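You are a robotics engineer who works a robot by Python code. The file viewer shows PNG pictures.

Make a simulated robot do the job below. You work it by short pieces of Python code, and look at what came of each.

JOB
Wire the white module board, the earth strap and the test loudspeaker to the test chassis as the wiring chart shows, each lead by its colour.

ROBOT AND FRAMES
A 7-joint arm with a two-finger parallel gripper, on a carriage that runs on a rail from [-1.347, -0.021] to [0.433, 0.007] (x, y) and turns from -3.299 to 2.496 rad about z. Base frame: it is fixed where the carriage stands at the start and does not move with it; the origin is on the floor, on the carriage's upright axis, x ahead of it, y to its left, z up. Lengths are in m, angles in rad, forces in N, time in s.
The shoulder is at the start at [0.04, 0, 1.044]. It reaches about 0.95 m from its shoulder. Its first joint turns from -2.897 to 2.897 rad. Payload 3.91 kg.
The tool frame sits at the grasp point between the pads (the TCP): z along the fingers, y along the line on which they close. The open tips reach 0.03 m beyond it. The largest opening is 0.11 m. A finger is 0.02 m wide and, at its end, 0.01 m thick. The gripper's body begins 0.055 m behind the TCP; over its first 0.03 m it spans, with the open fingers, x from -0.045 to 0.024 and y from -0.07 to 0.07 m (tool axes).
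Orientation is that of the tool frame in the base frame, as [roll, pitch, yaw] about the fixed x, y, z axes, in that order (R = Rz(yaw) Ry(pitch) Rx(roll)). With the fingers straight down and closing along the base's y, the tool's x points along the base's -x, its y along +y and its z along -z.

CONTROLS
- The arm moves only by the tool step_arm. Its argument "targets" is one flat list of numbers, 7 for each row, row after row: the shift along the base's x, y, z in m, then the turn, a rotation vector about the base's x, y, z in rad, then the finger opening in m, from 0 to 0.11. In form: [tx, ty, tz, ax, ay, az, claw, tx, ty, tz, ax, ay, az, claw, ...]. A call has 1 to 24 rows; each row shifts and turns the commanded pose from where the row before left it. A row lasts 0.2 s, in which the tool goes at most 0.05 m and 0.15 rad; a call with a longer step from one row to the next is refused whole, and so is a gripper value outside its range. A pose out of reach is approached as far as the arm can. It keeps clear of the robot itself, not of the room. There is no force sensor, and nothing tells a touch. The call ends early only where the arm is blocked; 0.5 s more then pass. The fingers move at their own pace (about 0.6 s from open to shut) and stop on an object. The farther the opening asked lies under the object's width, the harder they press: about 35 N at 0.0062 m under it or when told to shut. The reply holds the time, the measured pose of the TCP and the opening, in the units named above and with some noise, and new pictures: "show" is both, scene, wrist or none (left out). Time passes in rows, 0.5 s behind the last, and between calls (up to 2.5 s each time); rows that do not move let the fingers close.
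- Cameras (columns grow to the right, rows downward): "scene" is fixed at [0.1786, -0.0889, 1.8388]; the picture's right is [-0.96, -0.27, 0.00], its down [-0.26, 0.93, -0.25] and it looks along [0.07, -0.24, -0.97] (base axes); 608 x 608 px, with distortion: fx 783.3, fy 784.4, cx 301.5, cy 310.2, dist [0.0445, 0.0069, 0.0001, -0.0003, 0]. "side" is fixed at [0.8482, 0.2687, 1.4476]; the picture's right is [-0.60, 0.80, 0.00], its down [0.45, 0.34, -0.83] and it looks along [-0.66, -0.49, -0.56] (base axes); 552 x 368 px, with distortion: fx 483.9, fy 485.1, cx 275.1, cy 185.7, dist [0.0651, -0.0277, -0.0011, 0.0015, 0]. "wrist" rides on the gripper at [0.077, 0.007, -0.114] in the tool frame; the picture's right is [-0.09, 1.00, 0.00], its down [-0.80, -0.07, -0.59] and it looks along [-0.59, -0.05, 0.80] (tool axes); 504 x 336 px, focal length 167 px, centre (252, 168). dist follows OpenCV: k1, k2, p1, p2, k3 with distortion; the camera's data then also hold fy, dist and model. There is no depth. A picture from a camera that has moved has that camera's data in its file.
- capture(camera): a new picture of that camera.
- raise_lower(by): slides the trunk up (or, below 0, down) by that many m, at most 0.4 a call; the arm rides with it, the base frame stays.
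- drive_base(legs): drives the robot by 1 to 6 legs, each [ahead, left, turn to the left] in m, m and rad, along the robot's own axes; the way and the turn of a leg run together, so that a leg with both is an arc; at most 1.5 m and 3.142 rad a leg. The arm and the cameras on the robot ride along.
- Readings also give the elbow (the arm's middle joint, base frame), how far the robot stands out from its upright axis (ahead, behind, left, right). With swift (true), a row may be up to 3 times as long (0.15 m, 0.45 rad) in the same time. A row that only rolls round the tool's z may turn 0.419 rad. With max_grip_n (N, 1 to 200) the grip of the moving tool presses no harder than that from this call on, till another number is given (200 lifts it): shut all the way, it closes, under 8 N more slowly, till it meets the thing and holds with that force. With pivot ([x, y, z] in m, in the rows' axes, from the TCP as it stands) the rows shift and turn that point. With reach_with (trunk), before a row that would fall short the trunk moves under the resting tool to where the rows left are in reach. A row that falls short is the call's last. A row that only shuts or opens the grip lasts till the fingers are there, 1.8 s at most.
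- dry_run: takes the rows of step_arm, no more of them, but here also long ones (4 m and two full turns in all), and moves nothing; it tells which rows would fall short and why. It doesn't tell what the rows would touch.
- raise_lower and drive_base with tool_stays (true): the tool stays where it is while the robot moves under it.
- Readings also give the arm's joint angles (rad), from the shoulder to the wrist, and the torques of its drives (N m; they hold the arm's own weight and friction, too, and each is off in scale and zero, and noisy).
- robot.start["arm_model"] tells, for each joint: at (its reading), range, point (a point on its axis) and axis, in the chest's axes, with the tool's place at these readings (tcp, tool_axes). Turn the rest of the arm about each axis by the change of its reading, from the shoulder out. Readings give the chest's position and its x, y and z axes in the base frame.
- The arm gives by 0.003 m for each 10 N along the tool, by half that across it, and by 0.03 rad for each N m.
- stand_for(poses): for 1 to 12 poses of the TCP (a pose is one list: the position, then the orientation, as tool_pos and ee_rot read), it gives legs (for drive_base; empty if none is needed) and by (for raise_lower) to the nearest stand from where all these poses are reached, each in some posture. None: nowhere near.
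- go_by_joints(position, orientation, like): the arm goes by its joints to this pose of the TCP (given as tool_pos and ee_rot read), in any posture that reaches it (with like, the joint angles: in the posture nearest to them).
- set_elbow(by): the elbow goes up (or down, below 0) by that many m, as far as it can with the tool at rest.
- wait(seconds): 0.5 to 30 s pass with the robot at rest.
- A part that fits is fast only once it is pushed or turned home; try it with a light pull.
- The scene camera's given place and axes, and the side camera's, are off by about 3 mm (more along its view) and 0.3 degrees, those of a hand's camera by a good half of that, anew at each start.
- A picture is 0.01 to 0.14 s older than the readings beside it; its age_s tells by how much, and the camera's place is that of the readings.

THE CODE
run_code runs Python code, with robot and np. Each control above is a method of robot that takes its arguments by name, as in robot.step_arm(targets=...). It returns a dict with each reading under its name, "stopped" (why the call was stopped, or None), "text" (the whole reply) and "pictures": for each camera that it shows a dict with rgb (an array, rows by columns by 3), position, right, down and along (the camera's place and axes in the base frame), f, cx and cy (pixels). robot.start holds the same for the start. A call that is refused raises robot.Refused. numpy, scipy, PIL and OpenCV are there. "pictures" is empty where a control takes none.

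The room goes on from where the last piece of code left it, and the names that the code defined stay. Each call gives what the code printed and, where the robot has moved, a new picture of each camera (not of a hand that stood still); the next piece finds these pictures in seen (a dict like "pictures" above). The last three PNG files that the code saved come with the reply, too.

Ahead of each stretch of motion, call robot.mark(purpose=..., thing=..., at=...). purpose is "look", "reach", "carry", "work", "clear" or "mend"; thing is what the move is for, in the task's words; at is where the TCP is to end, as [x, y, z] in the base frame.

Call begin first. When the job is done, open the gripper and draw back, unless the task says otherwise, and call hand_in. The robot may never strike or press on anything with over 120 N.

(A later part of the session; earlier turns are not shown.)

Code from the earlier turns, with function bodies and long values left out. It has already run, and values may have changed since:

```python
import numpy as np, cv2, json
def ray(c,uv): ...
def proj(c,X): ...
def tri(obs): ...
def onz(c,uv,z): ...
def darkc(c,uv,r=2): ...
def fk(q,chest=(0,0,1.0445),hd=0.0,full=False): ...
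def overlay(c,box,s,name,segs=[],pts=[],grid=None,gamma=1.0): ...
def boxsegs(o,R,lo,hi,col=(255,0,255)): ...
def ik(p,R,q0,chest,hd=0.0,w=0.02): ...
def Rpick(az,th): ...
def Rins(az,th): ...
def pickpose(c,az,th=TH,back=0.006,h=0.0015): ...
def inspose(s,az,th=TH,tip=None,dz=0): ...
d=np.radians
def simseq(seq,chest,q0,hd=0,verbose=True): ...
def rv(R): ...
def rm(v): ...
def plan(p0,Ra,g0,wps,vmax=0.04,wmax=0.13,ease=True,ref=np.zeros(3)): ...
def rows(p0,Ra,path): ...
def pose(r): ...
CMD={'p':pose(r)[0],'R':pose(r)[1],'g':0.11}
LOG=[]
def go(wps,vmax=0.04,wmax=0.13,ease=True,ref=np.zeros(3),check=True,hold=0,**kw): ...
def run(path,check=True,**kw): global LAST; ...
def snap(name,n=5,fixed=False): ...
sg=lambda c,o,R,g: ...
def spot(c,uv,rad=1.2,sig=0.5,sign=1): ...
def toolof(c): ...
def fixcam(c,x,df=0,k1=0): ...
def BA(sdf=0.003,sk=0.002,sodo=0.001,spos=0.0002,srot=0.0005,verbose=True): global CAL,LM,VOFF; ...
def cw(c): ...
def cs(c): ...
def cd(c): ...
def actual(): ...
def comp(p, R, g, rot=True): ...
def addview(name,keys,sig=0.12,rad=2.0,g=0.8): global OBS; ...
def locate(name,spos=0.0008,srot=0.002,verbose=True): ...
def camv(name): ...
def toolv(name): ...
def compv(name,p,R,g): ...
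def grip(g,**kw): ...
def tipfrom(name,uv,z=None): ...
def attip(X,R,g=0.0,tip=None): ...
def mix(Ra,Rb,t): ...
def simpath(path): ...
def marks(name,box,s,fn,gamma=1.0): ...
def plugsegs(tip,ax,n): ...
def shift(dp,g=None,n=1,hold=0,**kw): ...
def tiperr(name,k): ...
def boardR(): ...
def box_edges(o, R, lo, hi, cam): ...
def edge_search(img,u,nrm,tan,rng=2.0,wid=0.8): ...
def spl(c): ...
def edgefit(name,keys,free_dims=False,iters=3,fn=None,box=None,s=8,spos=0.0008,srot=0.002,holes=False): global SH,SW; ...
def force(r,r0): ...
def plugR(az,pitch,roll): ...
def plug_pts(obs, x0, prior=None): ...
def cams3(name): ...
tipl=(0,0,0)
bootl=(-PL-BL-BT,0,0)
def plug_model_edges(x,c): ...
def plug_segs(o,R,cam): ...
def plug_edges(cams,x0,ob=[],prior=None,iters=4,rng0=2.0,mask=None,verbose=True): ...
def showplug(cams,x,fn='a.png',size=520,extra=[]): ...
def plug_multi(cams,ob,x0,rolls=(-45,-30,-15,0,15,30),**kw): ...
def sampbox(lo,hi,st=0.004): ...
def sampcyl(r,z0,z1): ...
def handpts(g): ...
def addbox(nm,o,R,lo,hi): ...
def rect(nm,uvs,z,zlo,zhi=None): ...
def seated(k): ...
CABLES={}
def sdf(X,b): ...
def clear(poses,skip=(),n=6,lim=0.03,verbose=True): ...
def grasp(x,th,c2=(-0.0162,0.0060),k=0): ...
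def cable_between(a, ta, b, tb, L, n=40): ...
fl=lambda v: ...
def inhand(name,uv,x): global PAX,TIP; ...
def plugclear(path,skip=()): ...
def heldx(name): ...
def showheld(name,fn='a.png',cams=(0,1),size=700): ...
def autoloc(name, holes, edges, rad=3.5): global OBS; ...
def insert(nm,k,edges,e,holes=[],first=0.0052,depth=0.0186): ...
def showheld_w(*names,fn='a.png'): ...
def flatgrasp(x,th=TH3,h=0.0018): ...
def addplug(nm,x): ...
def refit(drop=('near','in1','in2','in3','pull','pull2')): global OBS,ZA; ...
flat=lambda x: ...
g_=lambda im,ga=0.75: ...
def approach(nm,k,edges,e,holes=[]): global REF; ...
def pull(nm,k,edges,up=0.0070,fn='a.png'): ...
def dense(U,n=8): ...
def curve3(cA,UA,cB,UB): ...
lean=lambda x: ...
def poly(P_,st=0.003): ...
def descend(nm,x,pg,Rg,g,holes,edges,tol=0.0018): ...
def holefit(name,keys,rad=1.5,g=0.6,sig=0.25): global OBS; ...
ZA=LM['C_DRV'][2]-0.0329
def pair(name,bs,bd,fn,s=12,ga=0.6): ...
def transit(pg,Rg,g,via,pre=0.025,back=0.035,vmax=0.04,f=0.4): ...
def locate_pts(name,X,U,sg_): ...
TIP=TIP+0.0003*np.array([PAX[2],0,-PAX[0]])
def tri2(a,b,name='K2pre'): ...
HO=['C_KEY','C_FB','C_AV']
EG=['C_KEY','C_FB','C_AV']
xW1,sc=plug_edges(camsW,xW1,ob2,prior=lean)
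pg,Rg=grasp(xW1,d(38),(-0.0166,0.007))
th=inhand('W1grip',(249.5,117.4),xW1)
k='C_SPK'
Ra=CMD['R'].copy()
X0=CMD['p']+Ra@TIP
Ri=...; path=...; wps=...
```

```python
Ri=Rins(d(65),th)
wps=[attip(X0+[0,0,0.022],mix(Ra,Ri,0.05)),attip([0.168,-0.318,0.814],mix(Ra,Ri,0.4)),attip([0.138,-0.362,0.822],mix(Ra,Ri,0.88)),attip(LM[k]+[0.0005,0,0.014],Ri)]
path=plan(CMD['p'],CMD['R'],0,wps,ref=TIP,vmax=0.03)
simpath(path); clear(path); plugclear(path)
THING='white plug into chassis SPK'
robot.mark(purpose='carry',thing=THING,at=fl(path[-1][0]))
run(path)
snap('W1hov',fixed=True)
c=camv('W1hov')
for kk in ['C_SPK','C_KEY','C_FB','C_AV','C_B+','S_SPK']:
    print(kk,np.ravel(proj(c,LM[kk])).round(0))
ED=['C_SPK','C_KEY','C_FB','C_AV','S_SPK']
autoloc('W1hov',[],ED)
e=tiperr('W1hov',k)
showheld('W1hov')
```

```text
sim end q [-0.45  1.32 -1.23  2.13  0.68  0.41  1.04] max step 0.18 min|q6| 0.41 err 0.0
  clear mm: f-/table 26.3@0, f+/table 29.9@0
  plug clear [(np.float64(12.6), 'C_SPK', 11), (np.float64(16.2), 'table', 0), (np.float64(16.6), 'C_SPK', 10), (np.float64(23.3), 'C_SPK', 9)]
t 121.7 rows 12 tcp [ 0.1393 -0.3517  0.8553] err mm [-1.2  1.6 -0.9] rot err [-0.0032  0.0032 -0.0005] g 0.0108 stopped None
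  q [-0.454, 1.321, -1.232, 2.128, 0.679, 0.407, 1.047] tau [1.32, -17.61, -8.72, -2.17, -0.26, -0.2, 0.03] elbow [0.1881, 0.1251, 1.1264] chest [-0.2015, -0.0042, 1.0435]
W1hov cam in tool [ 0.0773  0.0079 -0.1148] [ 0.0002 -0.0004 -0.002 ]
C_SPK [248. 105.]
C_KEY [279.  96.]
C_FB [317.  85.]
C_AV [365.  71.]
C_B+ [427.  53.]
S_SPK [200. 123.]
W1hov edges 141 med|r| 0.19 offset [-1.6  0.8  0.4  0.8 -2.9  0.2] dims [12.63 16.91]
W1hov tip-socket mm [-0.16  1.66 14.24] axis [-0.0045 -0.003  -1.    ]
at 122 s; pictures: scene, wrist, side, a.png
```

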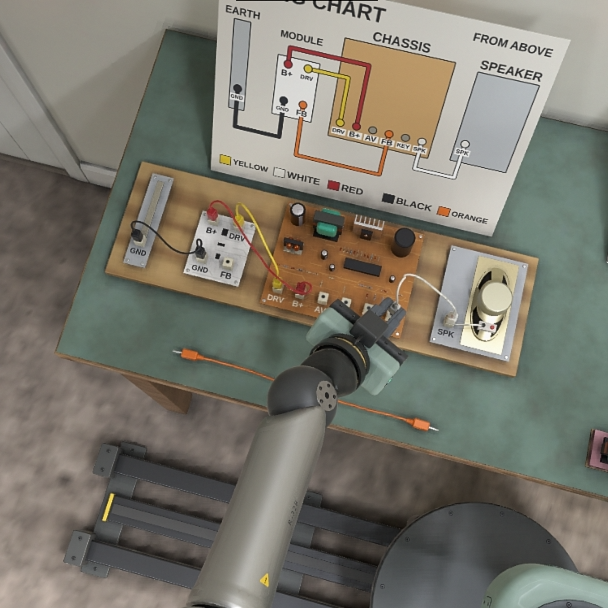

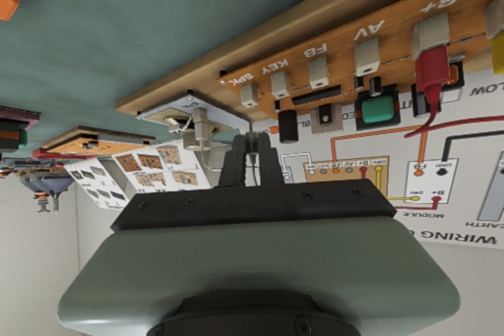

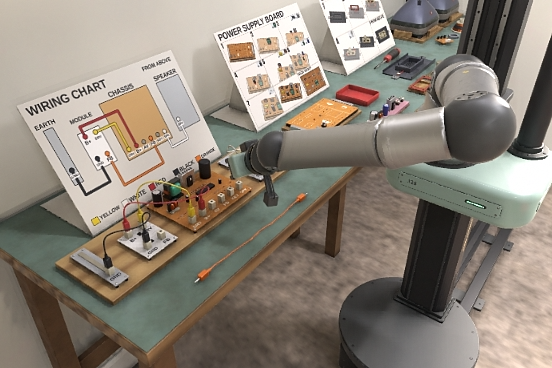

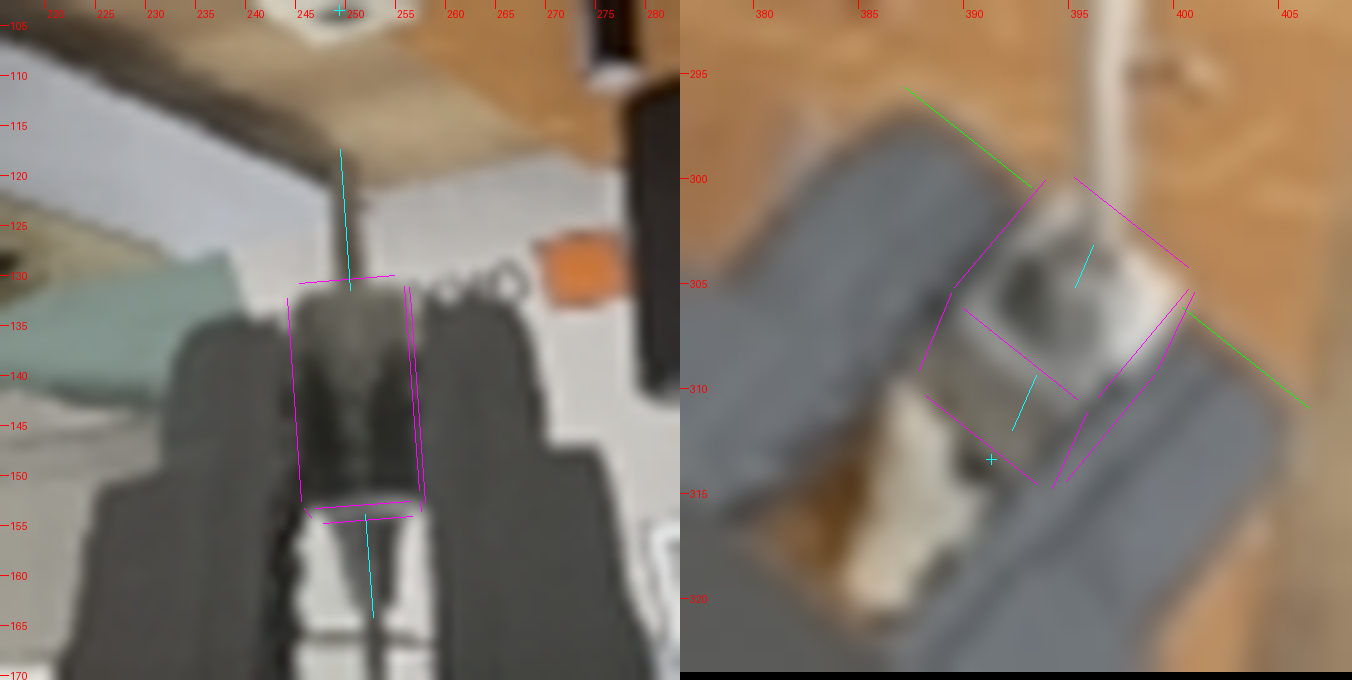

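```python
e=approach('W1',k,ED,e)
showheld('W1near')
if np.linalg.norm(e[:2])<0.0012:
    insert('W1',k,ED[1:],e,depth=0.0193)
```

```text
t 122.4 rows 2 tcp [ 0.1391 -0.3549  0.8447] err mm [-1.5  0.1  0.3] rot err [-0.0013  0.0002  0.002 ] g 0.0108 stopped None
  q [-0.44, 1.337, -1.21, 2.115, 0.689, 0.396, 1.056] tau [0.94, -17.62, -8.19, -1.1, -0.19, -0.38, -0.04] elbow [0.1913, 0.1213, 1.1196] chest [-0.2015, -0.0042, 1.0435]
W1near cam in tool [ 0.0788  0.0084 -0.1151] [ 0.0033 -0.0019 -0.0009]
W1near edges 142 med|r| 0.19 offset [-1.3  0.7  0.5  1.7 -2.4  0.9] dims [12.78 16.83]
W1near tip-socket mm [ 0.33 -0.61  2.98] axis [-0.0042 -0.0025 -1.    ]
t 123.3 rows 3 tcp [ 0.1394 -0.3541  0.8379] err mm [-0.9  0.3  1.7] rot err [-0.0049  0.0019  0.001 ] g 0.0108 stopped None
  q [-0.435, 1.351, -1.196, 2.112, 0.698, 0.387, 1.066] tau [0.29, -17.17, -7.2, -1.66, -0.02, 0.05, 0.03] elbow [0.1921, 0.1208, 1.1127] chest [-0.2016, -0.0043, 1.0436]
force on the thing N [ 0.6  1.8 -1.6]
W1in1 cam in tool [ 0.0778  0.0071 -0.1135] [ 0.0029 -0.0004  0.0025]
W1in1 edges 116 med|r| 0.22 offset [-0.9  0.5 -0.2  1.3 -5.2  3.1] dims [12.63 17.01]
W1in1 tip-socket mm [-0.5  -0.74 -4.47] axis [-0.0044 -0.0048 -1.    ]
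t 124.5 rows 5 tcp [ 0.1387 -0.3551  0.8279] err mm [-1.6 -0.7  5.8] rot err [-0.0107  0.0013  0.001 ] g 0.0108 stopped None
  q [-0.431, 1.374, -1.178, 2.105, 0.709, 0.379, 1.08] tau [-0.39, -16.23, -2.0, -3.79, 0.83, 0.68, 0.03] elbow [0.1919, 0.1217, 1.1058] chest [-0.2021, -0.0039, 1.0437]
force on the thing N [  3.    1.4 -13.6]
W1in2 cam in tool [ 0.0793  0.0073 -0.1156] [ 0.003  -0.0023 -0.0006]
W1in2 edges 112 med|r| 0.18 offset [-1.7  0.3  1.2  0.1 -7.2 -0.5] dims [12.82 17.11]
W1in2 tip-socket mm [ -0.52  -0.96 -14.39] axis [-0.0031 -0.0121 -0.9999]
at 125 s; pictures: scene, wrist, side, a.png
```

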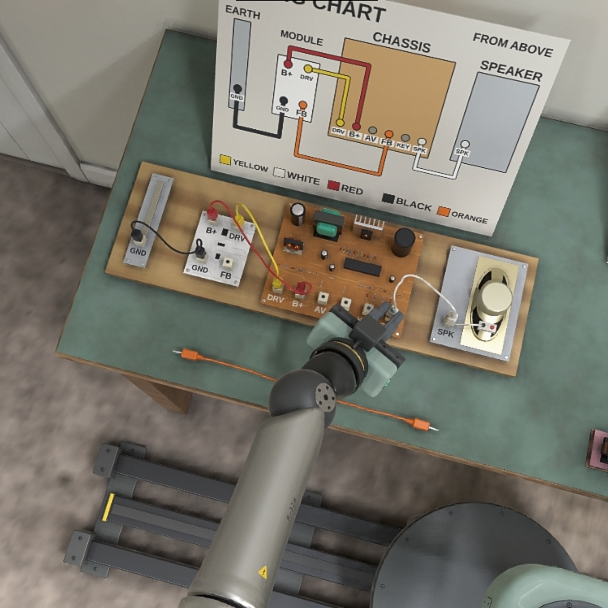

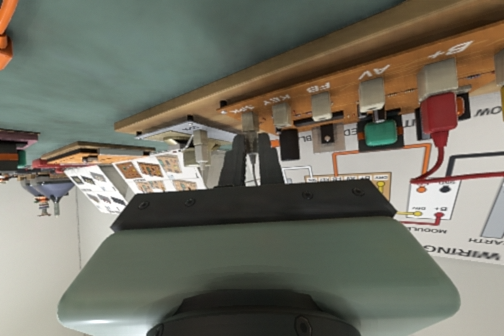

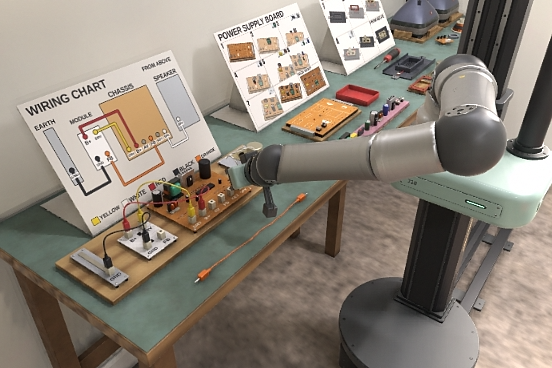

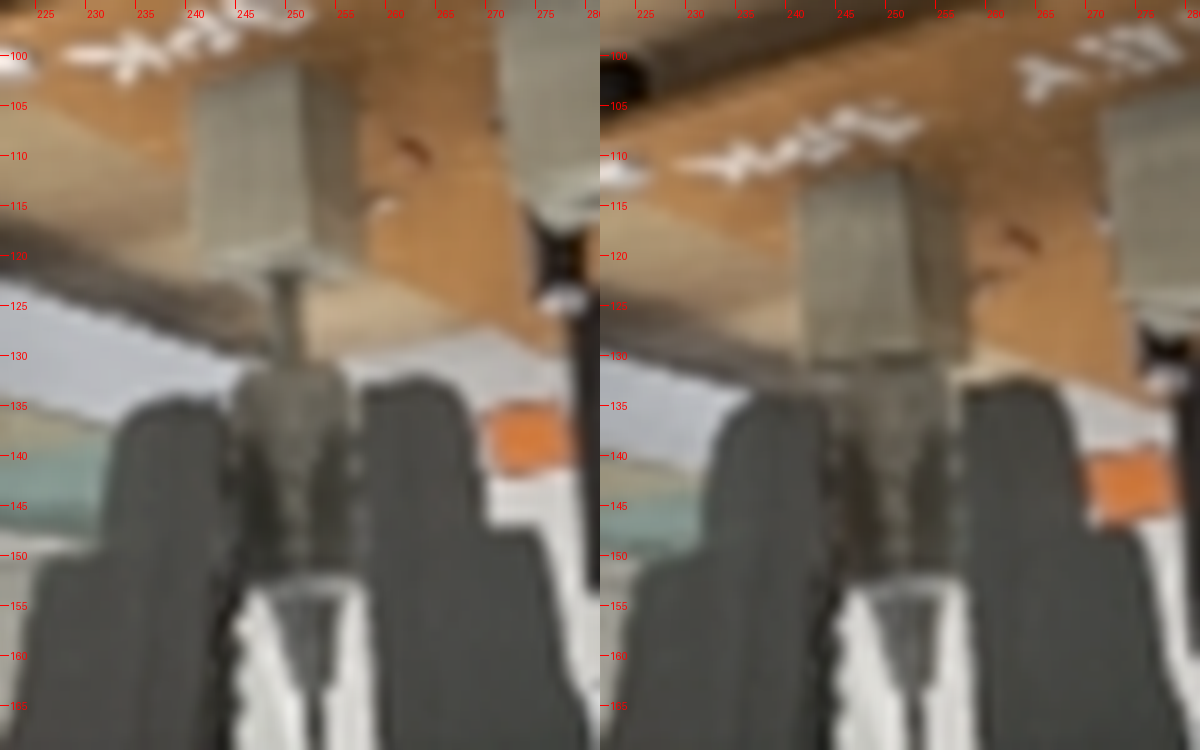

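```python
pull('W1',k,ED[1:],up=0.0078)
pair('W1pull',(400,405,445,440),(280,180,320,215),'b.png')
```

```text
t 125.1 rows 2 tcp [ 0.1388 -0.3554  0.8281] err mm [-1.5 -1.  -1.8] rot err [-0.0011  0.003  -0.0013] g 0.0108 stopped None
  q [-0.428, 1.363, -1.18, 2.105, 0.705, 0.382, 1.073] tau [-0.57, -19.58, -10.47, -2.34, -0.54, -0.99, 0.05] elbow [0.1925, 0.1219, 1.1058] chest [-0.2014, -0.0046, 1.0431]
force on the thing N [2.4 2.5 7.1]
W1pull cam in tool [ 0.0781  0.0077 -0.1147] [ 0.0034 -0.0018 -0.0011]
W1pull edges 111 med|r| 0.19 offset [-1.4  0.  -0.5  0.4 -3.   0.8] dims [12.79 16.97]
W1pull tip-socket mm [ -0.48  -0.54 -14.25] axis [-0.0064 -0.001  -1.    ]
at 125 s; pictures: scene, wrist, side, a.png, b.png
```

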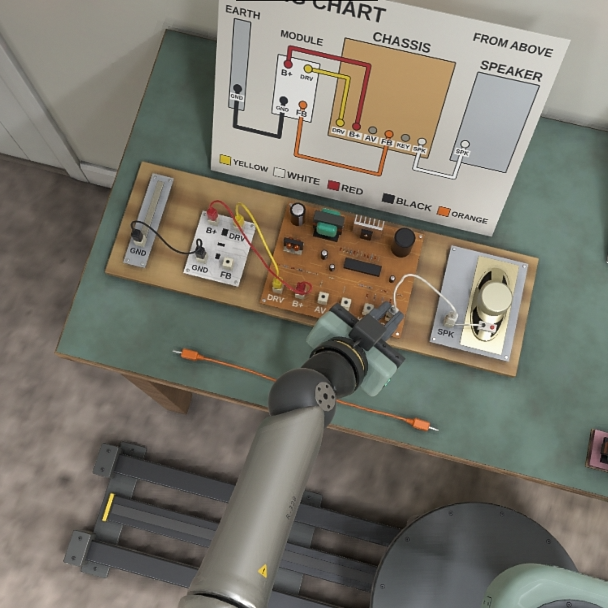

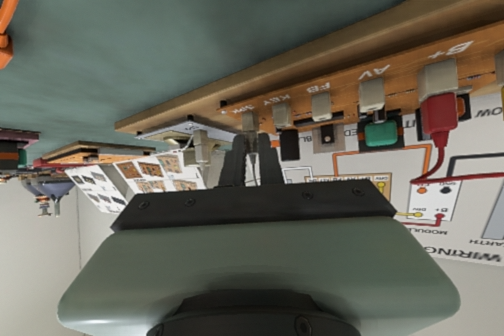

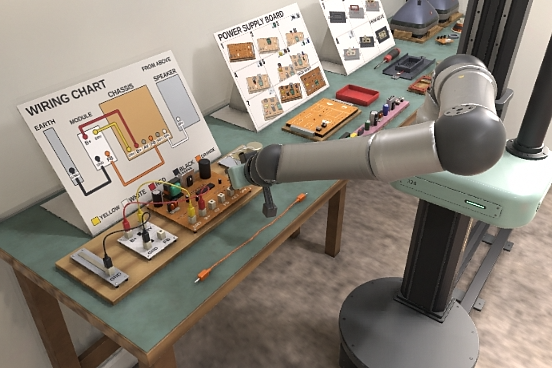

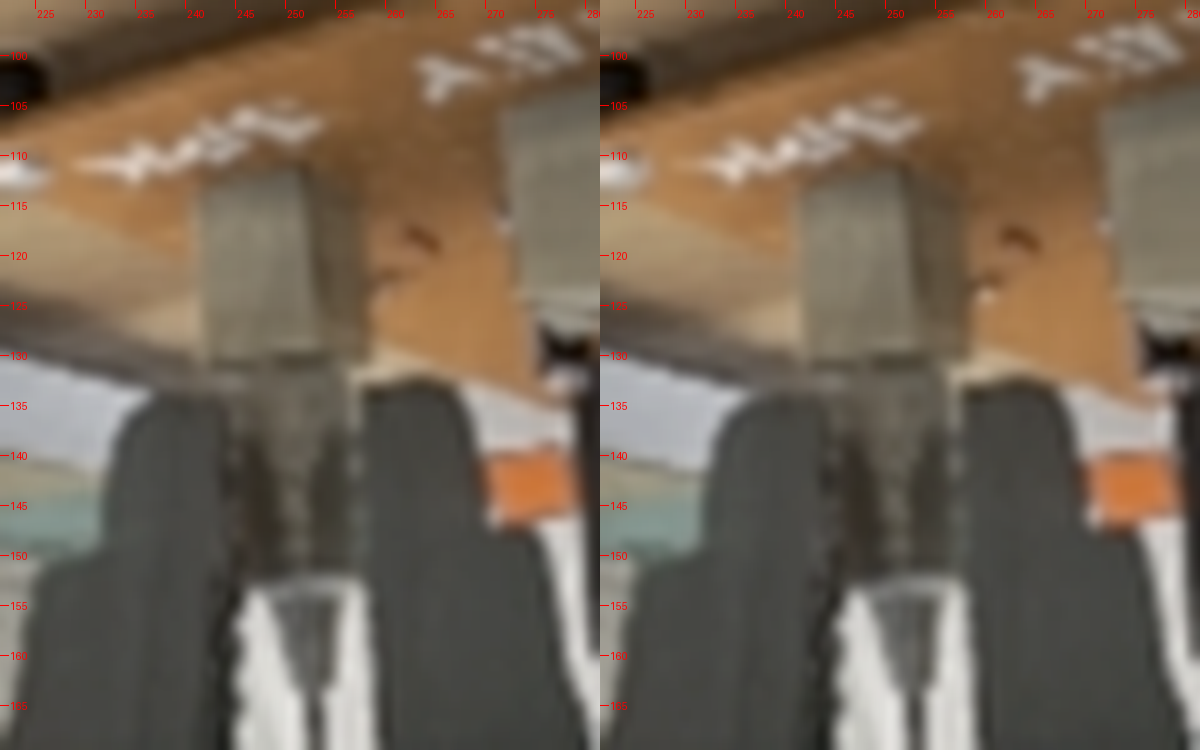

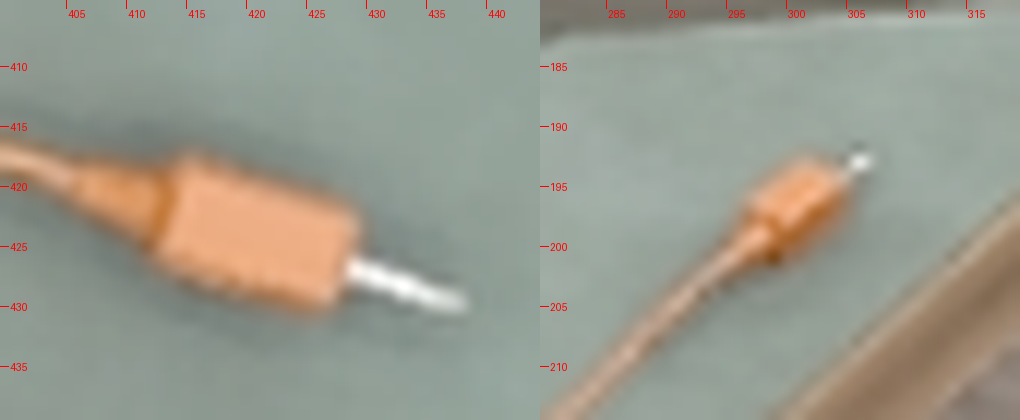

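```python
cams=cams3('W1pull')[1:]
ob=[(cams[0],tipl,(438.3,429.8),0.5),(cams[0],bootl,(405.4,419.4),0.8),(cams[1],tipl,(306.9,192.5),0.7),(cams[1],bootl,(295.6,200.7),0.9)]
x1=plug_pts(ob,np.array([0.028,-0.247,ZA,d(178),0,0]),flat)
xO2,sc=plug_edges(cams,x1,ob,prior=flat)
showplug(cams,xO2,'a.png')
pg,Rg=flatgrasp(xO2,h=0.002); print(pg)
CABLES['white']=poly([LM['C_SPK']+[0,0,0.032],LM['C_SPK']+[-0.003,-0.008,0.06],(0.11,-0.405,0.875),(0.07,-0.40,0.872),(0.052,-0.39,0.85),(0.05,-0.39,0.83)])
clear([(pg,Rg,0.022)])
for f in (0.4,1.0):
    path,pb,ok=transit(pg,Rg,0.022,[((0.115,-0.285,0.865),0.4)],pre=0.025,back=0.035,f=f)
```

```text
pts fit [ 0.0274 -0.2449  0.7658] [177.8   0.    0. ] res [ 0.   0.1  0.1  0.  -0.2 -0.1 -0.1  0.4 -0.   0.   0.   0.   0.   0. ]
edge fit tip [ 0.0276 -0.2451  0.7658] az,pitch,roll [178.4   0.    5.7] n 38 score 15.5 sd [0.3 0.4 0.2] [0.8 0.3 2.2]
[ 0.0701324  -0.24632718  0.79154988]
  clear mm: f+/table 2.6@0, f-/table 2.6@0
20 rows
  clear mm: f-/plug@C_SPK 10.7@0, f+/plug@C_SPK 11.6@0, f-/white 14.7@0, f+/white 16.8@0, f+/C_KEY 22.8@0, f+/table 25.4@19
sim end q [ 0.15  0.81 -0.53  2.07  0.01  0.9  -0.63] max step 0.11 min|q6| 0.38 err 0.0
every row is in reach
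20 rows
  clear mm: f-/plug@C_SPK 10.7@0, f+/plug@C_SPK 11.6@0, f-/white 14.7@0, f+/white 16.8@0, f+/table 22.3@19, f-/table 22.3@19
sim end q [ 0.15  0.83 -0.52  2.04  0.02  0.92 -0.62] max step 0.11 min|q6| 0.38 err 0.0
every row is in reach
at 125 s; pictures: scene, wrist, side, a.png
```

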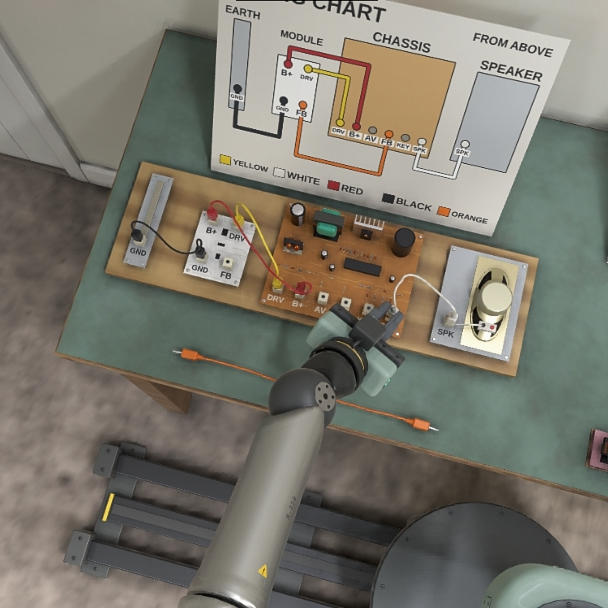

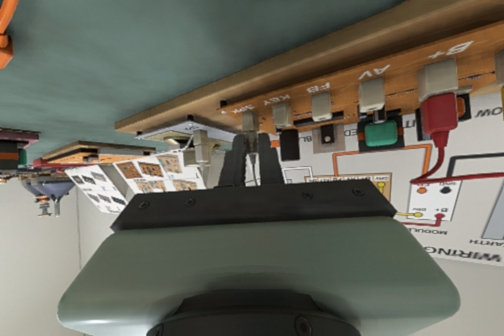

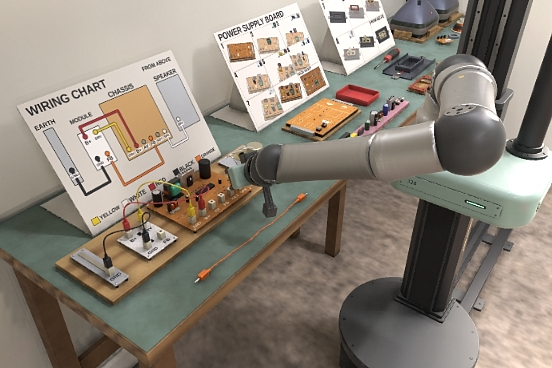

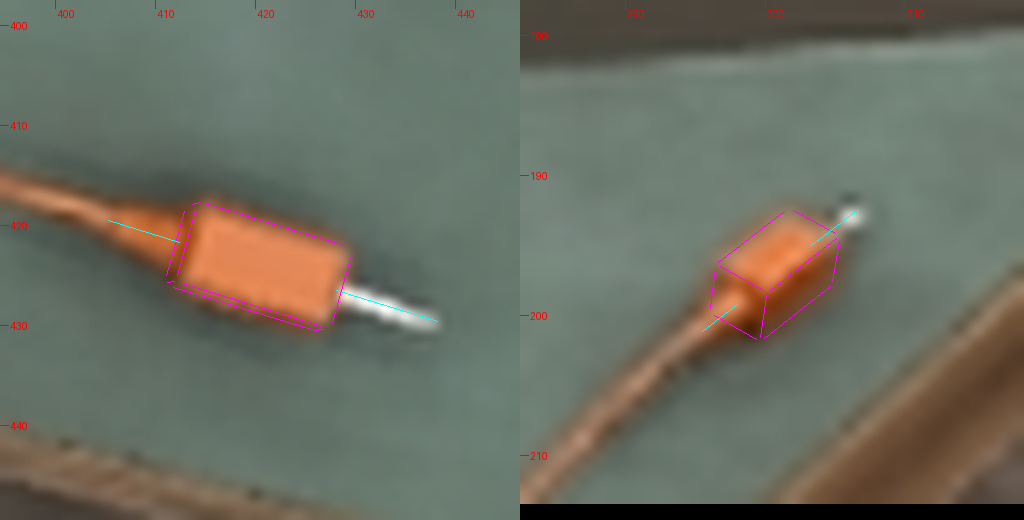

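```python
path,pb,ok=transit(pg,Rg,0.022,[((0.115,-0.285,0.865),0.4)],pre=0.025,back=0.035,f=0.4)
dn=plan(path[-1][0],path[-1][1],0.022,[(pg,Rg,0.022)])
X0=pg+Rg@TIP
for az in [60,70,80,90,100]:
    Ri=Rins(d(az),d(38)); Ra=Rg
    wps=[attip(X0+[0.003,-0.003,0.022],mix(Ra,Ri,0.04)),attip([0.10,-0.29,0.812],mix(Ra,Ri,0.4)),attip([0.178,-0.357,0.824],mix(Ra,Ri,0.88)),attip(LM['C_FB']+[0.0005,0,0.014],Ri)]
    p2=plan(pg,Rg,0,wps,ref=TIP,vmax=0.03)
    print(az,len(p2)); simpath(list(path)+list(dn)+list(p2)); clear(p2); plugclear(p2)
```

```text
20 rows
  clear mm: f-/plug@C_SPK 10.7@0, f+/plug@C_SPK 11.6@0, f-/white 14.7@0, f+/white 16.8@0, f+/C_KEY 22.8@0, f+/table 25.4@19
sim end q [ 0.15  0.81 -0.53  2.07  0.01  0.9  -0.63] max step 0.11 min|q6| 0.38 err 0.0
every row is in reach
60 20
sim end q [-0.43  1.41 -1.28  1.88  0.59  0.68  1.25] max step 0.12 min|q6| 0.38 err 0.0
  clear mm: f+/table 19.9@0, f-/table 20.8@0, f+/red 26.4@19
  plug clear [(np.float64(12.6), 'C_FB', 19), (np.float64(15.3), 'C_FB', 18), (np.float64(17.3), 'table', 0), (np.float64(20.9), 'C_FB', 17)]
70 19
sim end q [-0.46  1.35 -1.24  1.99  0.64  0.47  1.07] max step 0.12 min|q6| 0.38 err 0.0
  clear mm: f+/table 20.2@0, f-/table 21.0@0
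  plug clear [(np.float64(12.6), 'C_FB', 18), (np.float64(15.4), 'C_FB', 17), (np.float64(17.4), 'table', 0), (np.float64(21.4), 'C_FB', 16)]
80 18
sim end q [-0.46  1.24 -1.17  2.1   0.71  0.23  0.86] max step 0.11 min|q6| 0.21 err 0.0
  clear mm: f+/table 20.5@0, f-/table 21.2@0
  plug clear [(np.float64(12.6), 'C_FB', 17), (np.float64(15.6), 'C_FB', 16), (np.float64(17.6), 'table', 0), (np.float64(22.0), 'C_FB', 15)]
90 18
sim end q [-0.38  1.06 -1.03  2.2   0.77 -0.05  0.6 ] max step 0.11 min|q6| 0.02 err 0.0
  clear mm: f+/table 19.9@0, f-/table 20.5@0
  plug clear [(np.float64(12.6), 'C_FB', 17), (np.float64(15.6), 'C_FB', 16), (np.float64(17.0), 'table', 0), (np.float64(22.0), 'C_FB', 15)]
100 17
sim end q [-0.15  0.83 -0.77  2.28  0.73 -0.37  0.35] max step 0.11 min|q6| 0.03 err 0.0
  clear mm: f+/table 20.2@0, f-/table 20.8@0
  plug clear [(np.float64(12.6), 'C_FB', 16), (np.float64(15.8), 'C_FB', 15), (np.float64(17.2), 'table', 0), (np.float64(22.7), 'C_FB', 14)]
at 125 s; pictures: scene, wrist, side
```

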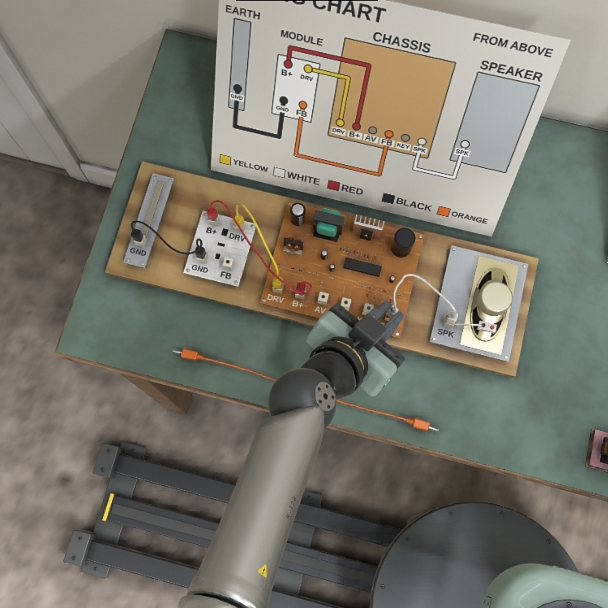

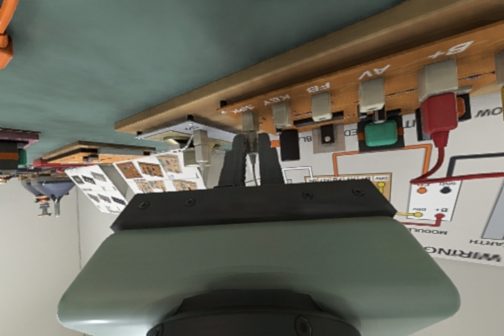

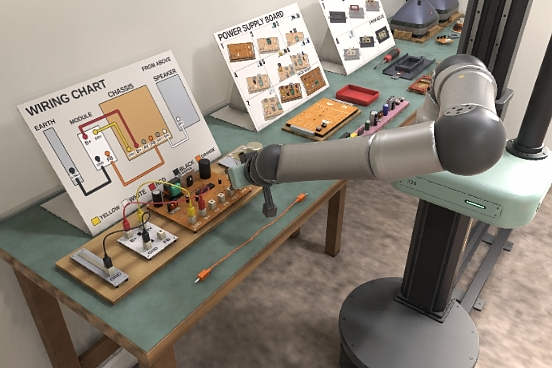

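```python
robot.mark(purpose='clear',thing='white plug in chassis SPK',at=fl(pb))
grip(0.021)
robot.mark(purpose='reach',thing='first orange plug',at=fl(pg))
run(path)
snap('O2pre',fixed=True)
c=camv('O2pre')
for kk in ['C_SPK','C_KEY','C_FB','C_AV','C_B+','C_DRV','S_SPK']:
    print(kk,np.ravel(proj(c,LM[kk])).round(0))
showplug(cams3('O2pre'),xO2,'a.png')
```

```text
t 125.7 rows 1 tcp [ 0.1408 -0.3545  0.8292] err mm [ 0.5 -0.1 -0.7] rot err [ 0.0007  0.0021 -0.0013] g 0.0207 stopped None
  q [-0.428, 1.36, -1.182, 2.103, 0.703, 0.387, 1.072] tau [1.12, -18.13, -8.19, -0.57, -0.23, -0.31, -0.07] elbow [0.1944, 0.1227, 1.108] chest [-0.2014, -0.0044, 1.0436]
t 130.2 rows 20 tcp [ 0.0758 -0.2462  0.8139] err mm [-0.5  0.3 -0.5] rot err [-0.0012  0.0008 -0.0027] g 0.0238 stopped None
  q [0.148, 0.815, -0.534, 2.065, 0.019, 0.904, -0.63] tau [1.14, -17.88, -3.1, -4.08, -0.25, 0.69, 0.03] elbow [0.1304, -0.0663, 1.2804] chest [-0.2016, -0.0044, 1.0436]
O2pre cam in tool [ 0.0793  0.006  -0.1151] [ 0.0031 -0.0002 -0.0008]
C_SPK [123. 232.]
C_KEY [126. 266.]
C_FB [129. 300.]
C_AV [132. 335.]
C_B+ [135. 371.]
C_DRV [138. 407.]
S_SPK [104. 151.]
at 130 s; pictures: scene, wrist, side, a.png
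```

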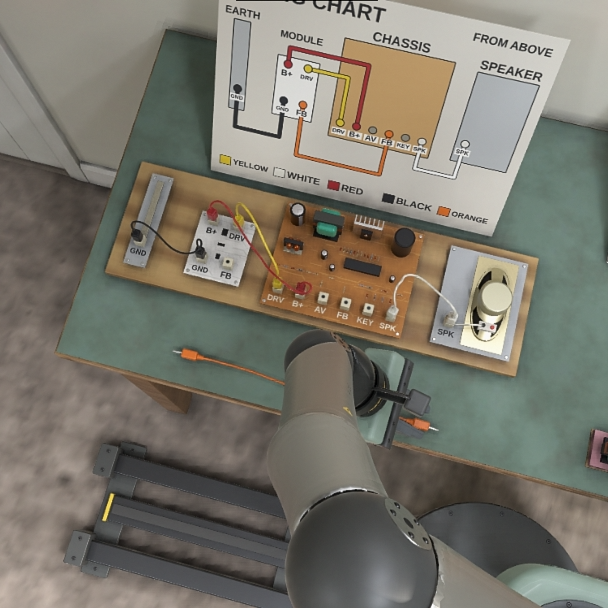

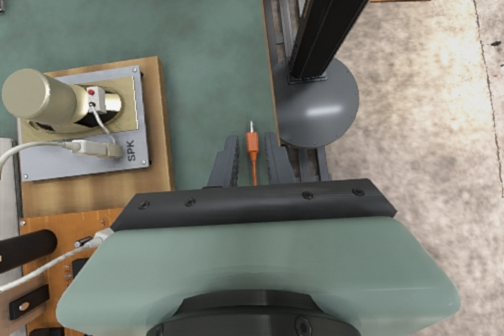

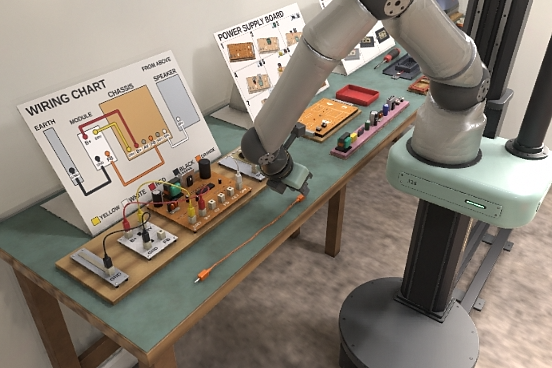

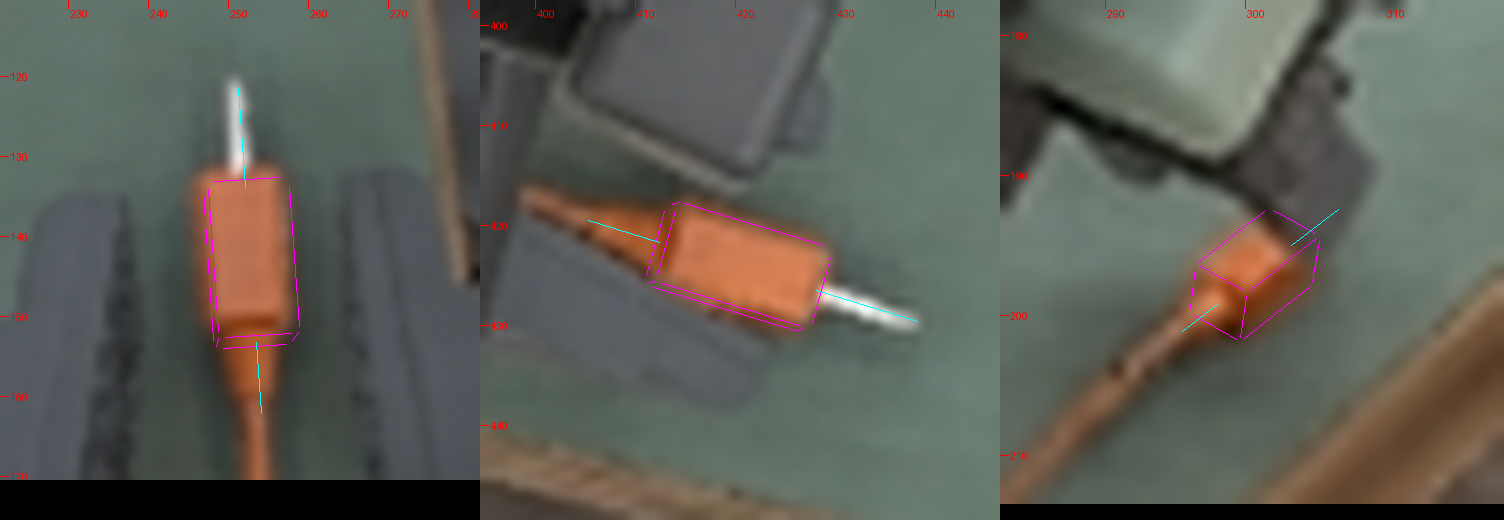

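```python
autoloc('O2pre',[],['S_SPK'])
cW=camv('O2pre')
cams2=[cW]+cams
ob2=ob+[(cW,tipl,(250.7,120.4),0.5),(cW,bootl,(253.4,160.5),1.0)]
xO2,sc=plug_edges(cams2,np.r_[xO2[:4],0,0],ob2,prior=flat)
showplug(cams2,xO2,'a.png')
pg,Rg=flatgrasp(xO2,h=0.002); print(pg)
```

```text
O2pre edges 17 med|r| 0.27 offset [ 0.1  1.1  0.1  0.5 -0.2  0.7] dims [12.4  17.25]
edge fit tip [ 0.0275 -0.2454  0.7657] az,pitch,roll [178.5  -0.1   1.7] n 71 score 34.7 sd [0.2 0.3 0.2] [0.6 0.3 1.1]
[ 0.07002418 -0.24650398  0.79154988]
at 130 s; pictures: a.png
```

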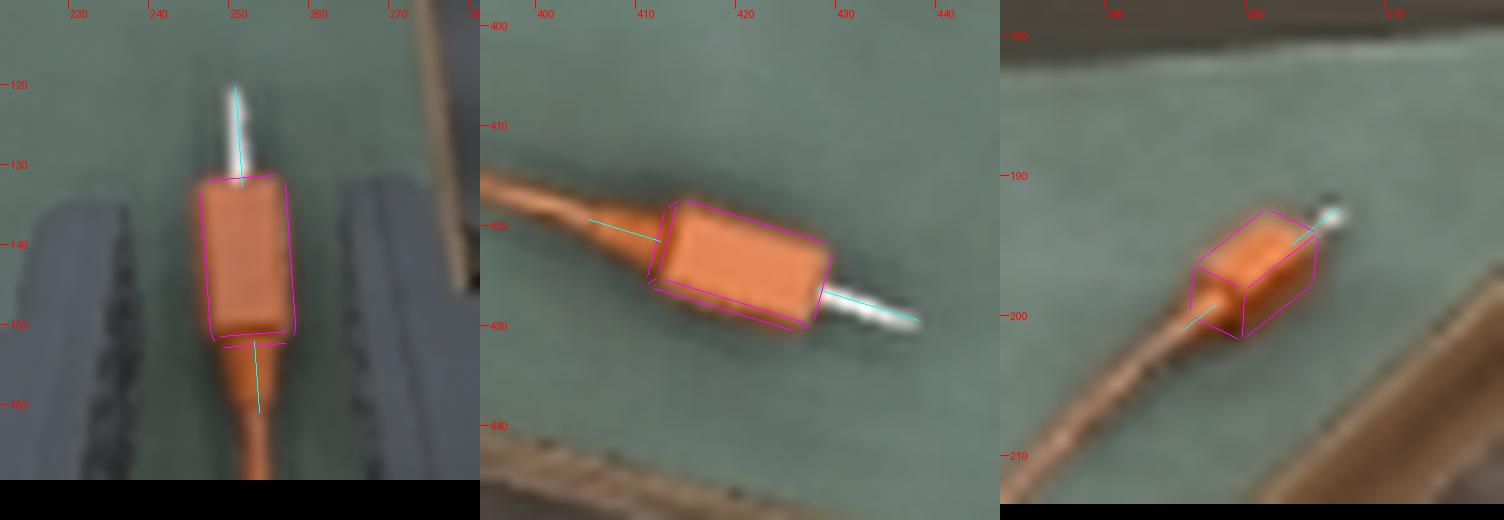

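```python
robot.mark(purpose='reach',thing='first orange plug',at=fl(pg))
xO2f=np.r_[xO2[:2],ZA,xO2[3],0,0]
descend('O2',xO2f,pg,Rg,0.022,[],['S_SPK'],tol=0.0022)
```

```text
clear mm: f+/table 2.6@0, f-/table 2.6@0
t 131.2 rows 3 tcp [ 0.0693 -0.2441  0.7924] err mm [-1.5  1.7  0.4] rot err [-0.0036  0.0009 -0.0019] g 0.0223 stopped None
  q [0.168, 0.864, -0.511, 2.068, 0.033, 0.853, -0.628] tau [1.08, -18.91, -2.73, -3.42, -0.3, 0.76, -0.06] elbow [0.1436, -0.0756, 1.266] chest [-0.2014, -0.0043, 1.0436]
O2down cam in tool [ 0.0755  0.0054 -0.114 ] [-0.0006 -0.0009  0.0001]
O2down edges 25 med|r| 0.31 offset [-1.1 -0.3 -0.4 -0.4  1.  -0.3] dims [12.65 17.5 ]
tool err mm [-0.   0.4  0.4]
t 131.7 rows 1 tcp [ 0.0693 -0.2439  0.7923] err mm [-1.5  1.9  0.3] rot err [-0.002   0.0008  0.0049] g 0.011 stopped None
  q [0.164, 0.864, -0.511, 2.07, 0.028, 0.85, -0.632] tau [0.7, -19.5, -3.27, -3.58, -0.32, 0.78, -0.01] elbow [0.1447, -0.0718, 1.2598] chest [-0.2015, -0.0043, 1.0436]
O2grip cam in tool [ 0.0756  0.0055 -0.1141] [ 0.0019 -0.0013 -0.0008]
O2grip edges 27 med|r| 0.37 offset [-0.7 -0.2 -0.8  0.3  1.1 -0.2] dims [12.48 17.3 ]
at 132 s; pictures: scene, wrist, side, a.png
```

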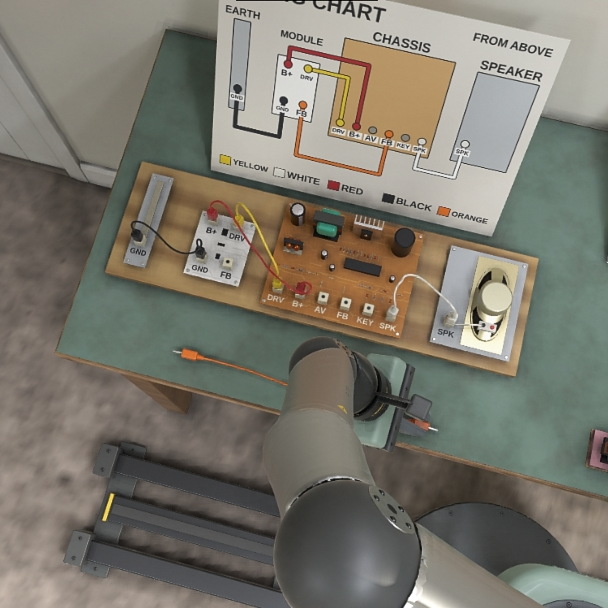

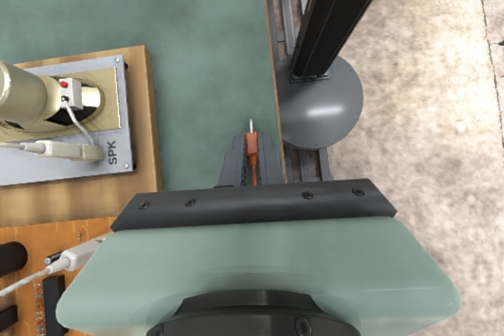

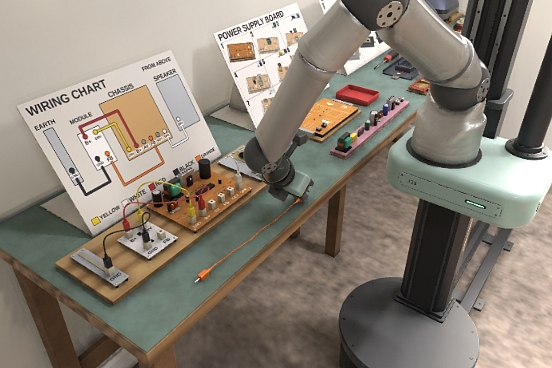

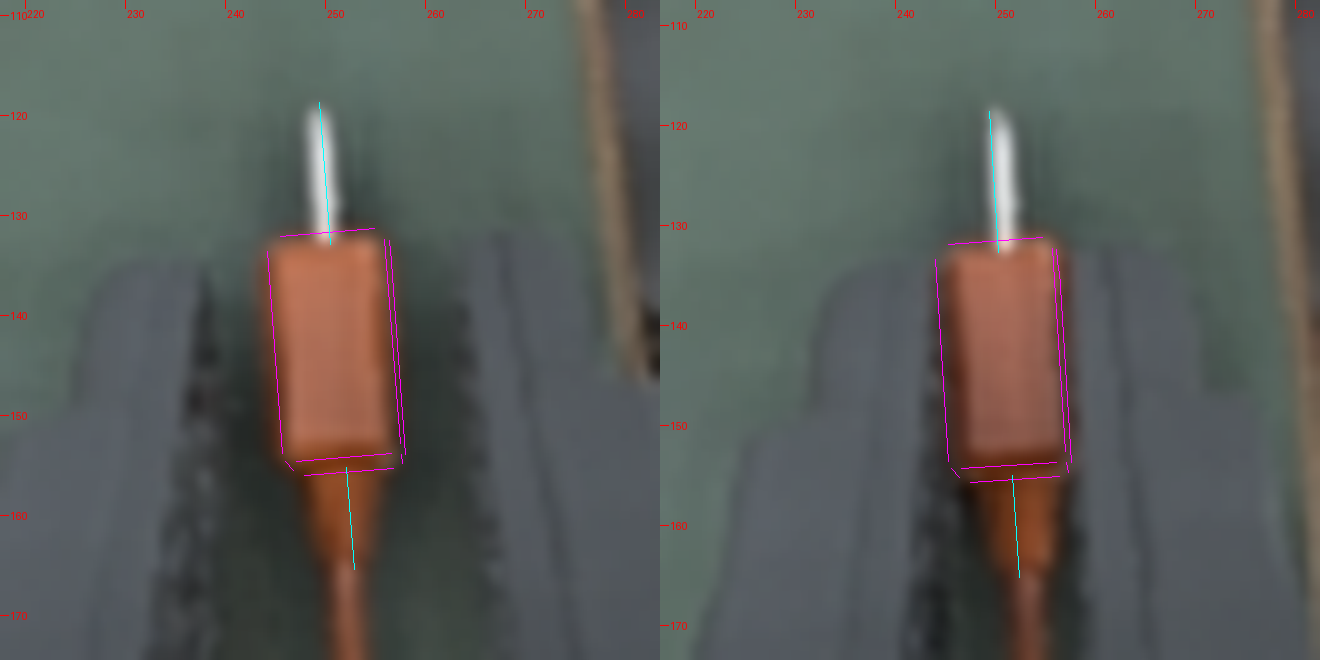

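```python
th=inhand('O2grip',(250.0,118.5),xO2f)
k='C_FB'
Ra=CMD['R'].copy(); Ri=Rins(d(80),th)
X0=CMD['p']+Ra@TIP
wps=[attip(X0+[0.003,-0.003,0.022],mix(Ra,Ri,0.04)),attip([0.10,-0.29,0.814],mix(Ra,Ri,0.4)),attip([0.178,-0.357,0.824],mix(Ra,Ri,0.88)),attip(LM[k]+[0.0005,0,0.014],Ri)]
path=plan(CMD['p'],CMD['R'],0,wps,ref=TIP,vmax=0.03)
print(len(path)); simpath(path); clear(path); plugclear(path)
assert abs(np.degrees(th)-38)<3
THING='orange plug into chassis FB'
robot.mark(purpose='carry',thing=THING,at=fl(path[-1][0]))
run(path)
snap('O2hov',fixed=True)
ED=['C_FB','C_KEY','C_AV','C_SPK','C_B+']
autoloc('O2hov',[],ED)
e=tiperr('O2hov',k)
showheld('O2hov')
```

```text
TIP [0.0174 0.0001 0.0474] theta 38.0 c2 along -0.0165 up 0.0091
18
sim end q [-0.46  1.24 -1.17  2.1   0.72  0.23  0.86] max step 0.11 min|q6| 0.21 err 0.0
  clear mm: f+/table 20.9@0, f-/table 21.6@0
  plug clear [(np.float64(12.6), 'C_FB', 17), (np.float64(15.6), 'C_FB', 16), (np.float64(17.1), 'table', 0), (np.float64(22.0), 'C_FB', 15)]
t 135.8 rows 18 tcp [ 0.1969 -0.3493  0.8565] err mm [-1.2  0.1  1. ] rot err [-0.0074 -0.0034  0.0057] g 0.011 stopped None
  q [-0.459, 1.246, -1.168, 2.105, 0.74, 0.218, 0.84] tau [1.29, -18.33, -7.9, -2.0, -0.22, -0.51, -0.04] elbow [0.1811, 0.129, 1.1522] chest [-0.2016, -0.004, 1.0444]
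O2hov cam in tool [ 0.0773  0.0078 -0.1137] [ 0.0031  0.001  -0.0001]
O2hov edges 111 med|r| 0.18 offset [-1.3 -0.  -0.2 -0.3  0.2 -0.3] dims [12.65 16.97]
O2hov tip-socket mm [-0.53  0.12 14.4 ] axis [ 0.0028 -0.005  -1.    ]
at 136 s; pictures: scene, wrist, side, a.png
```

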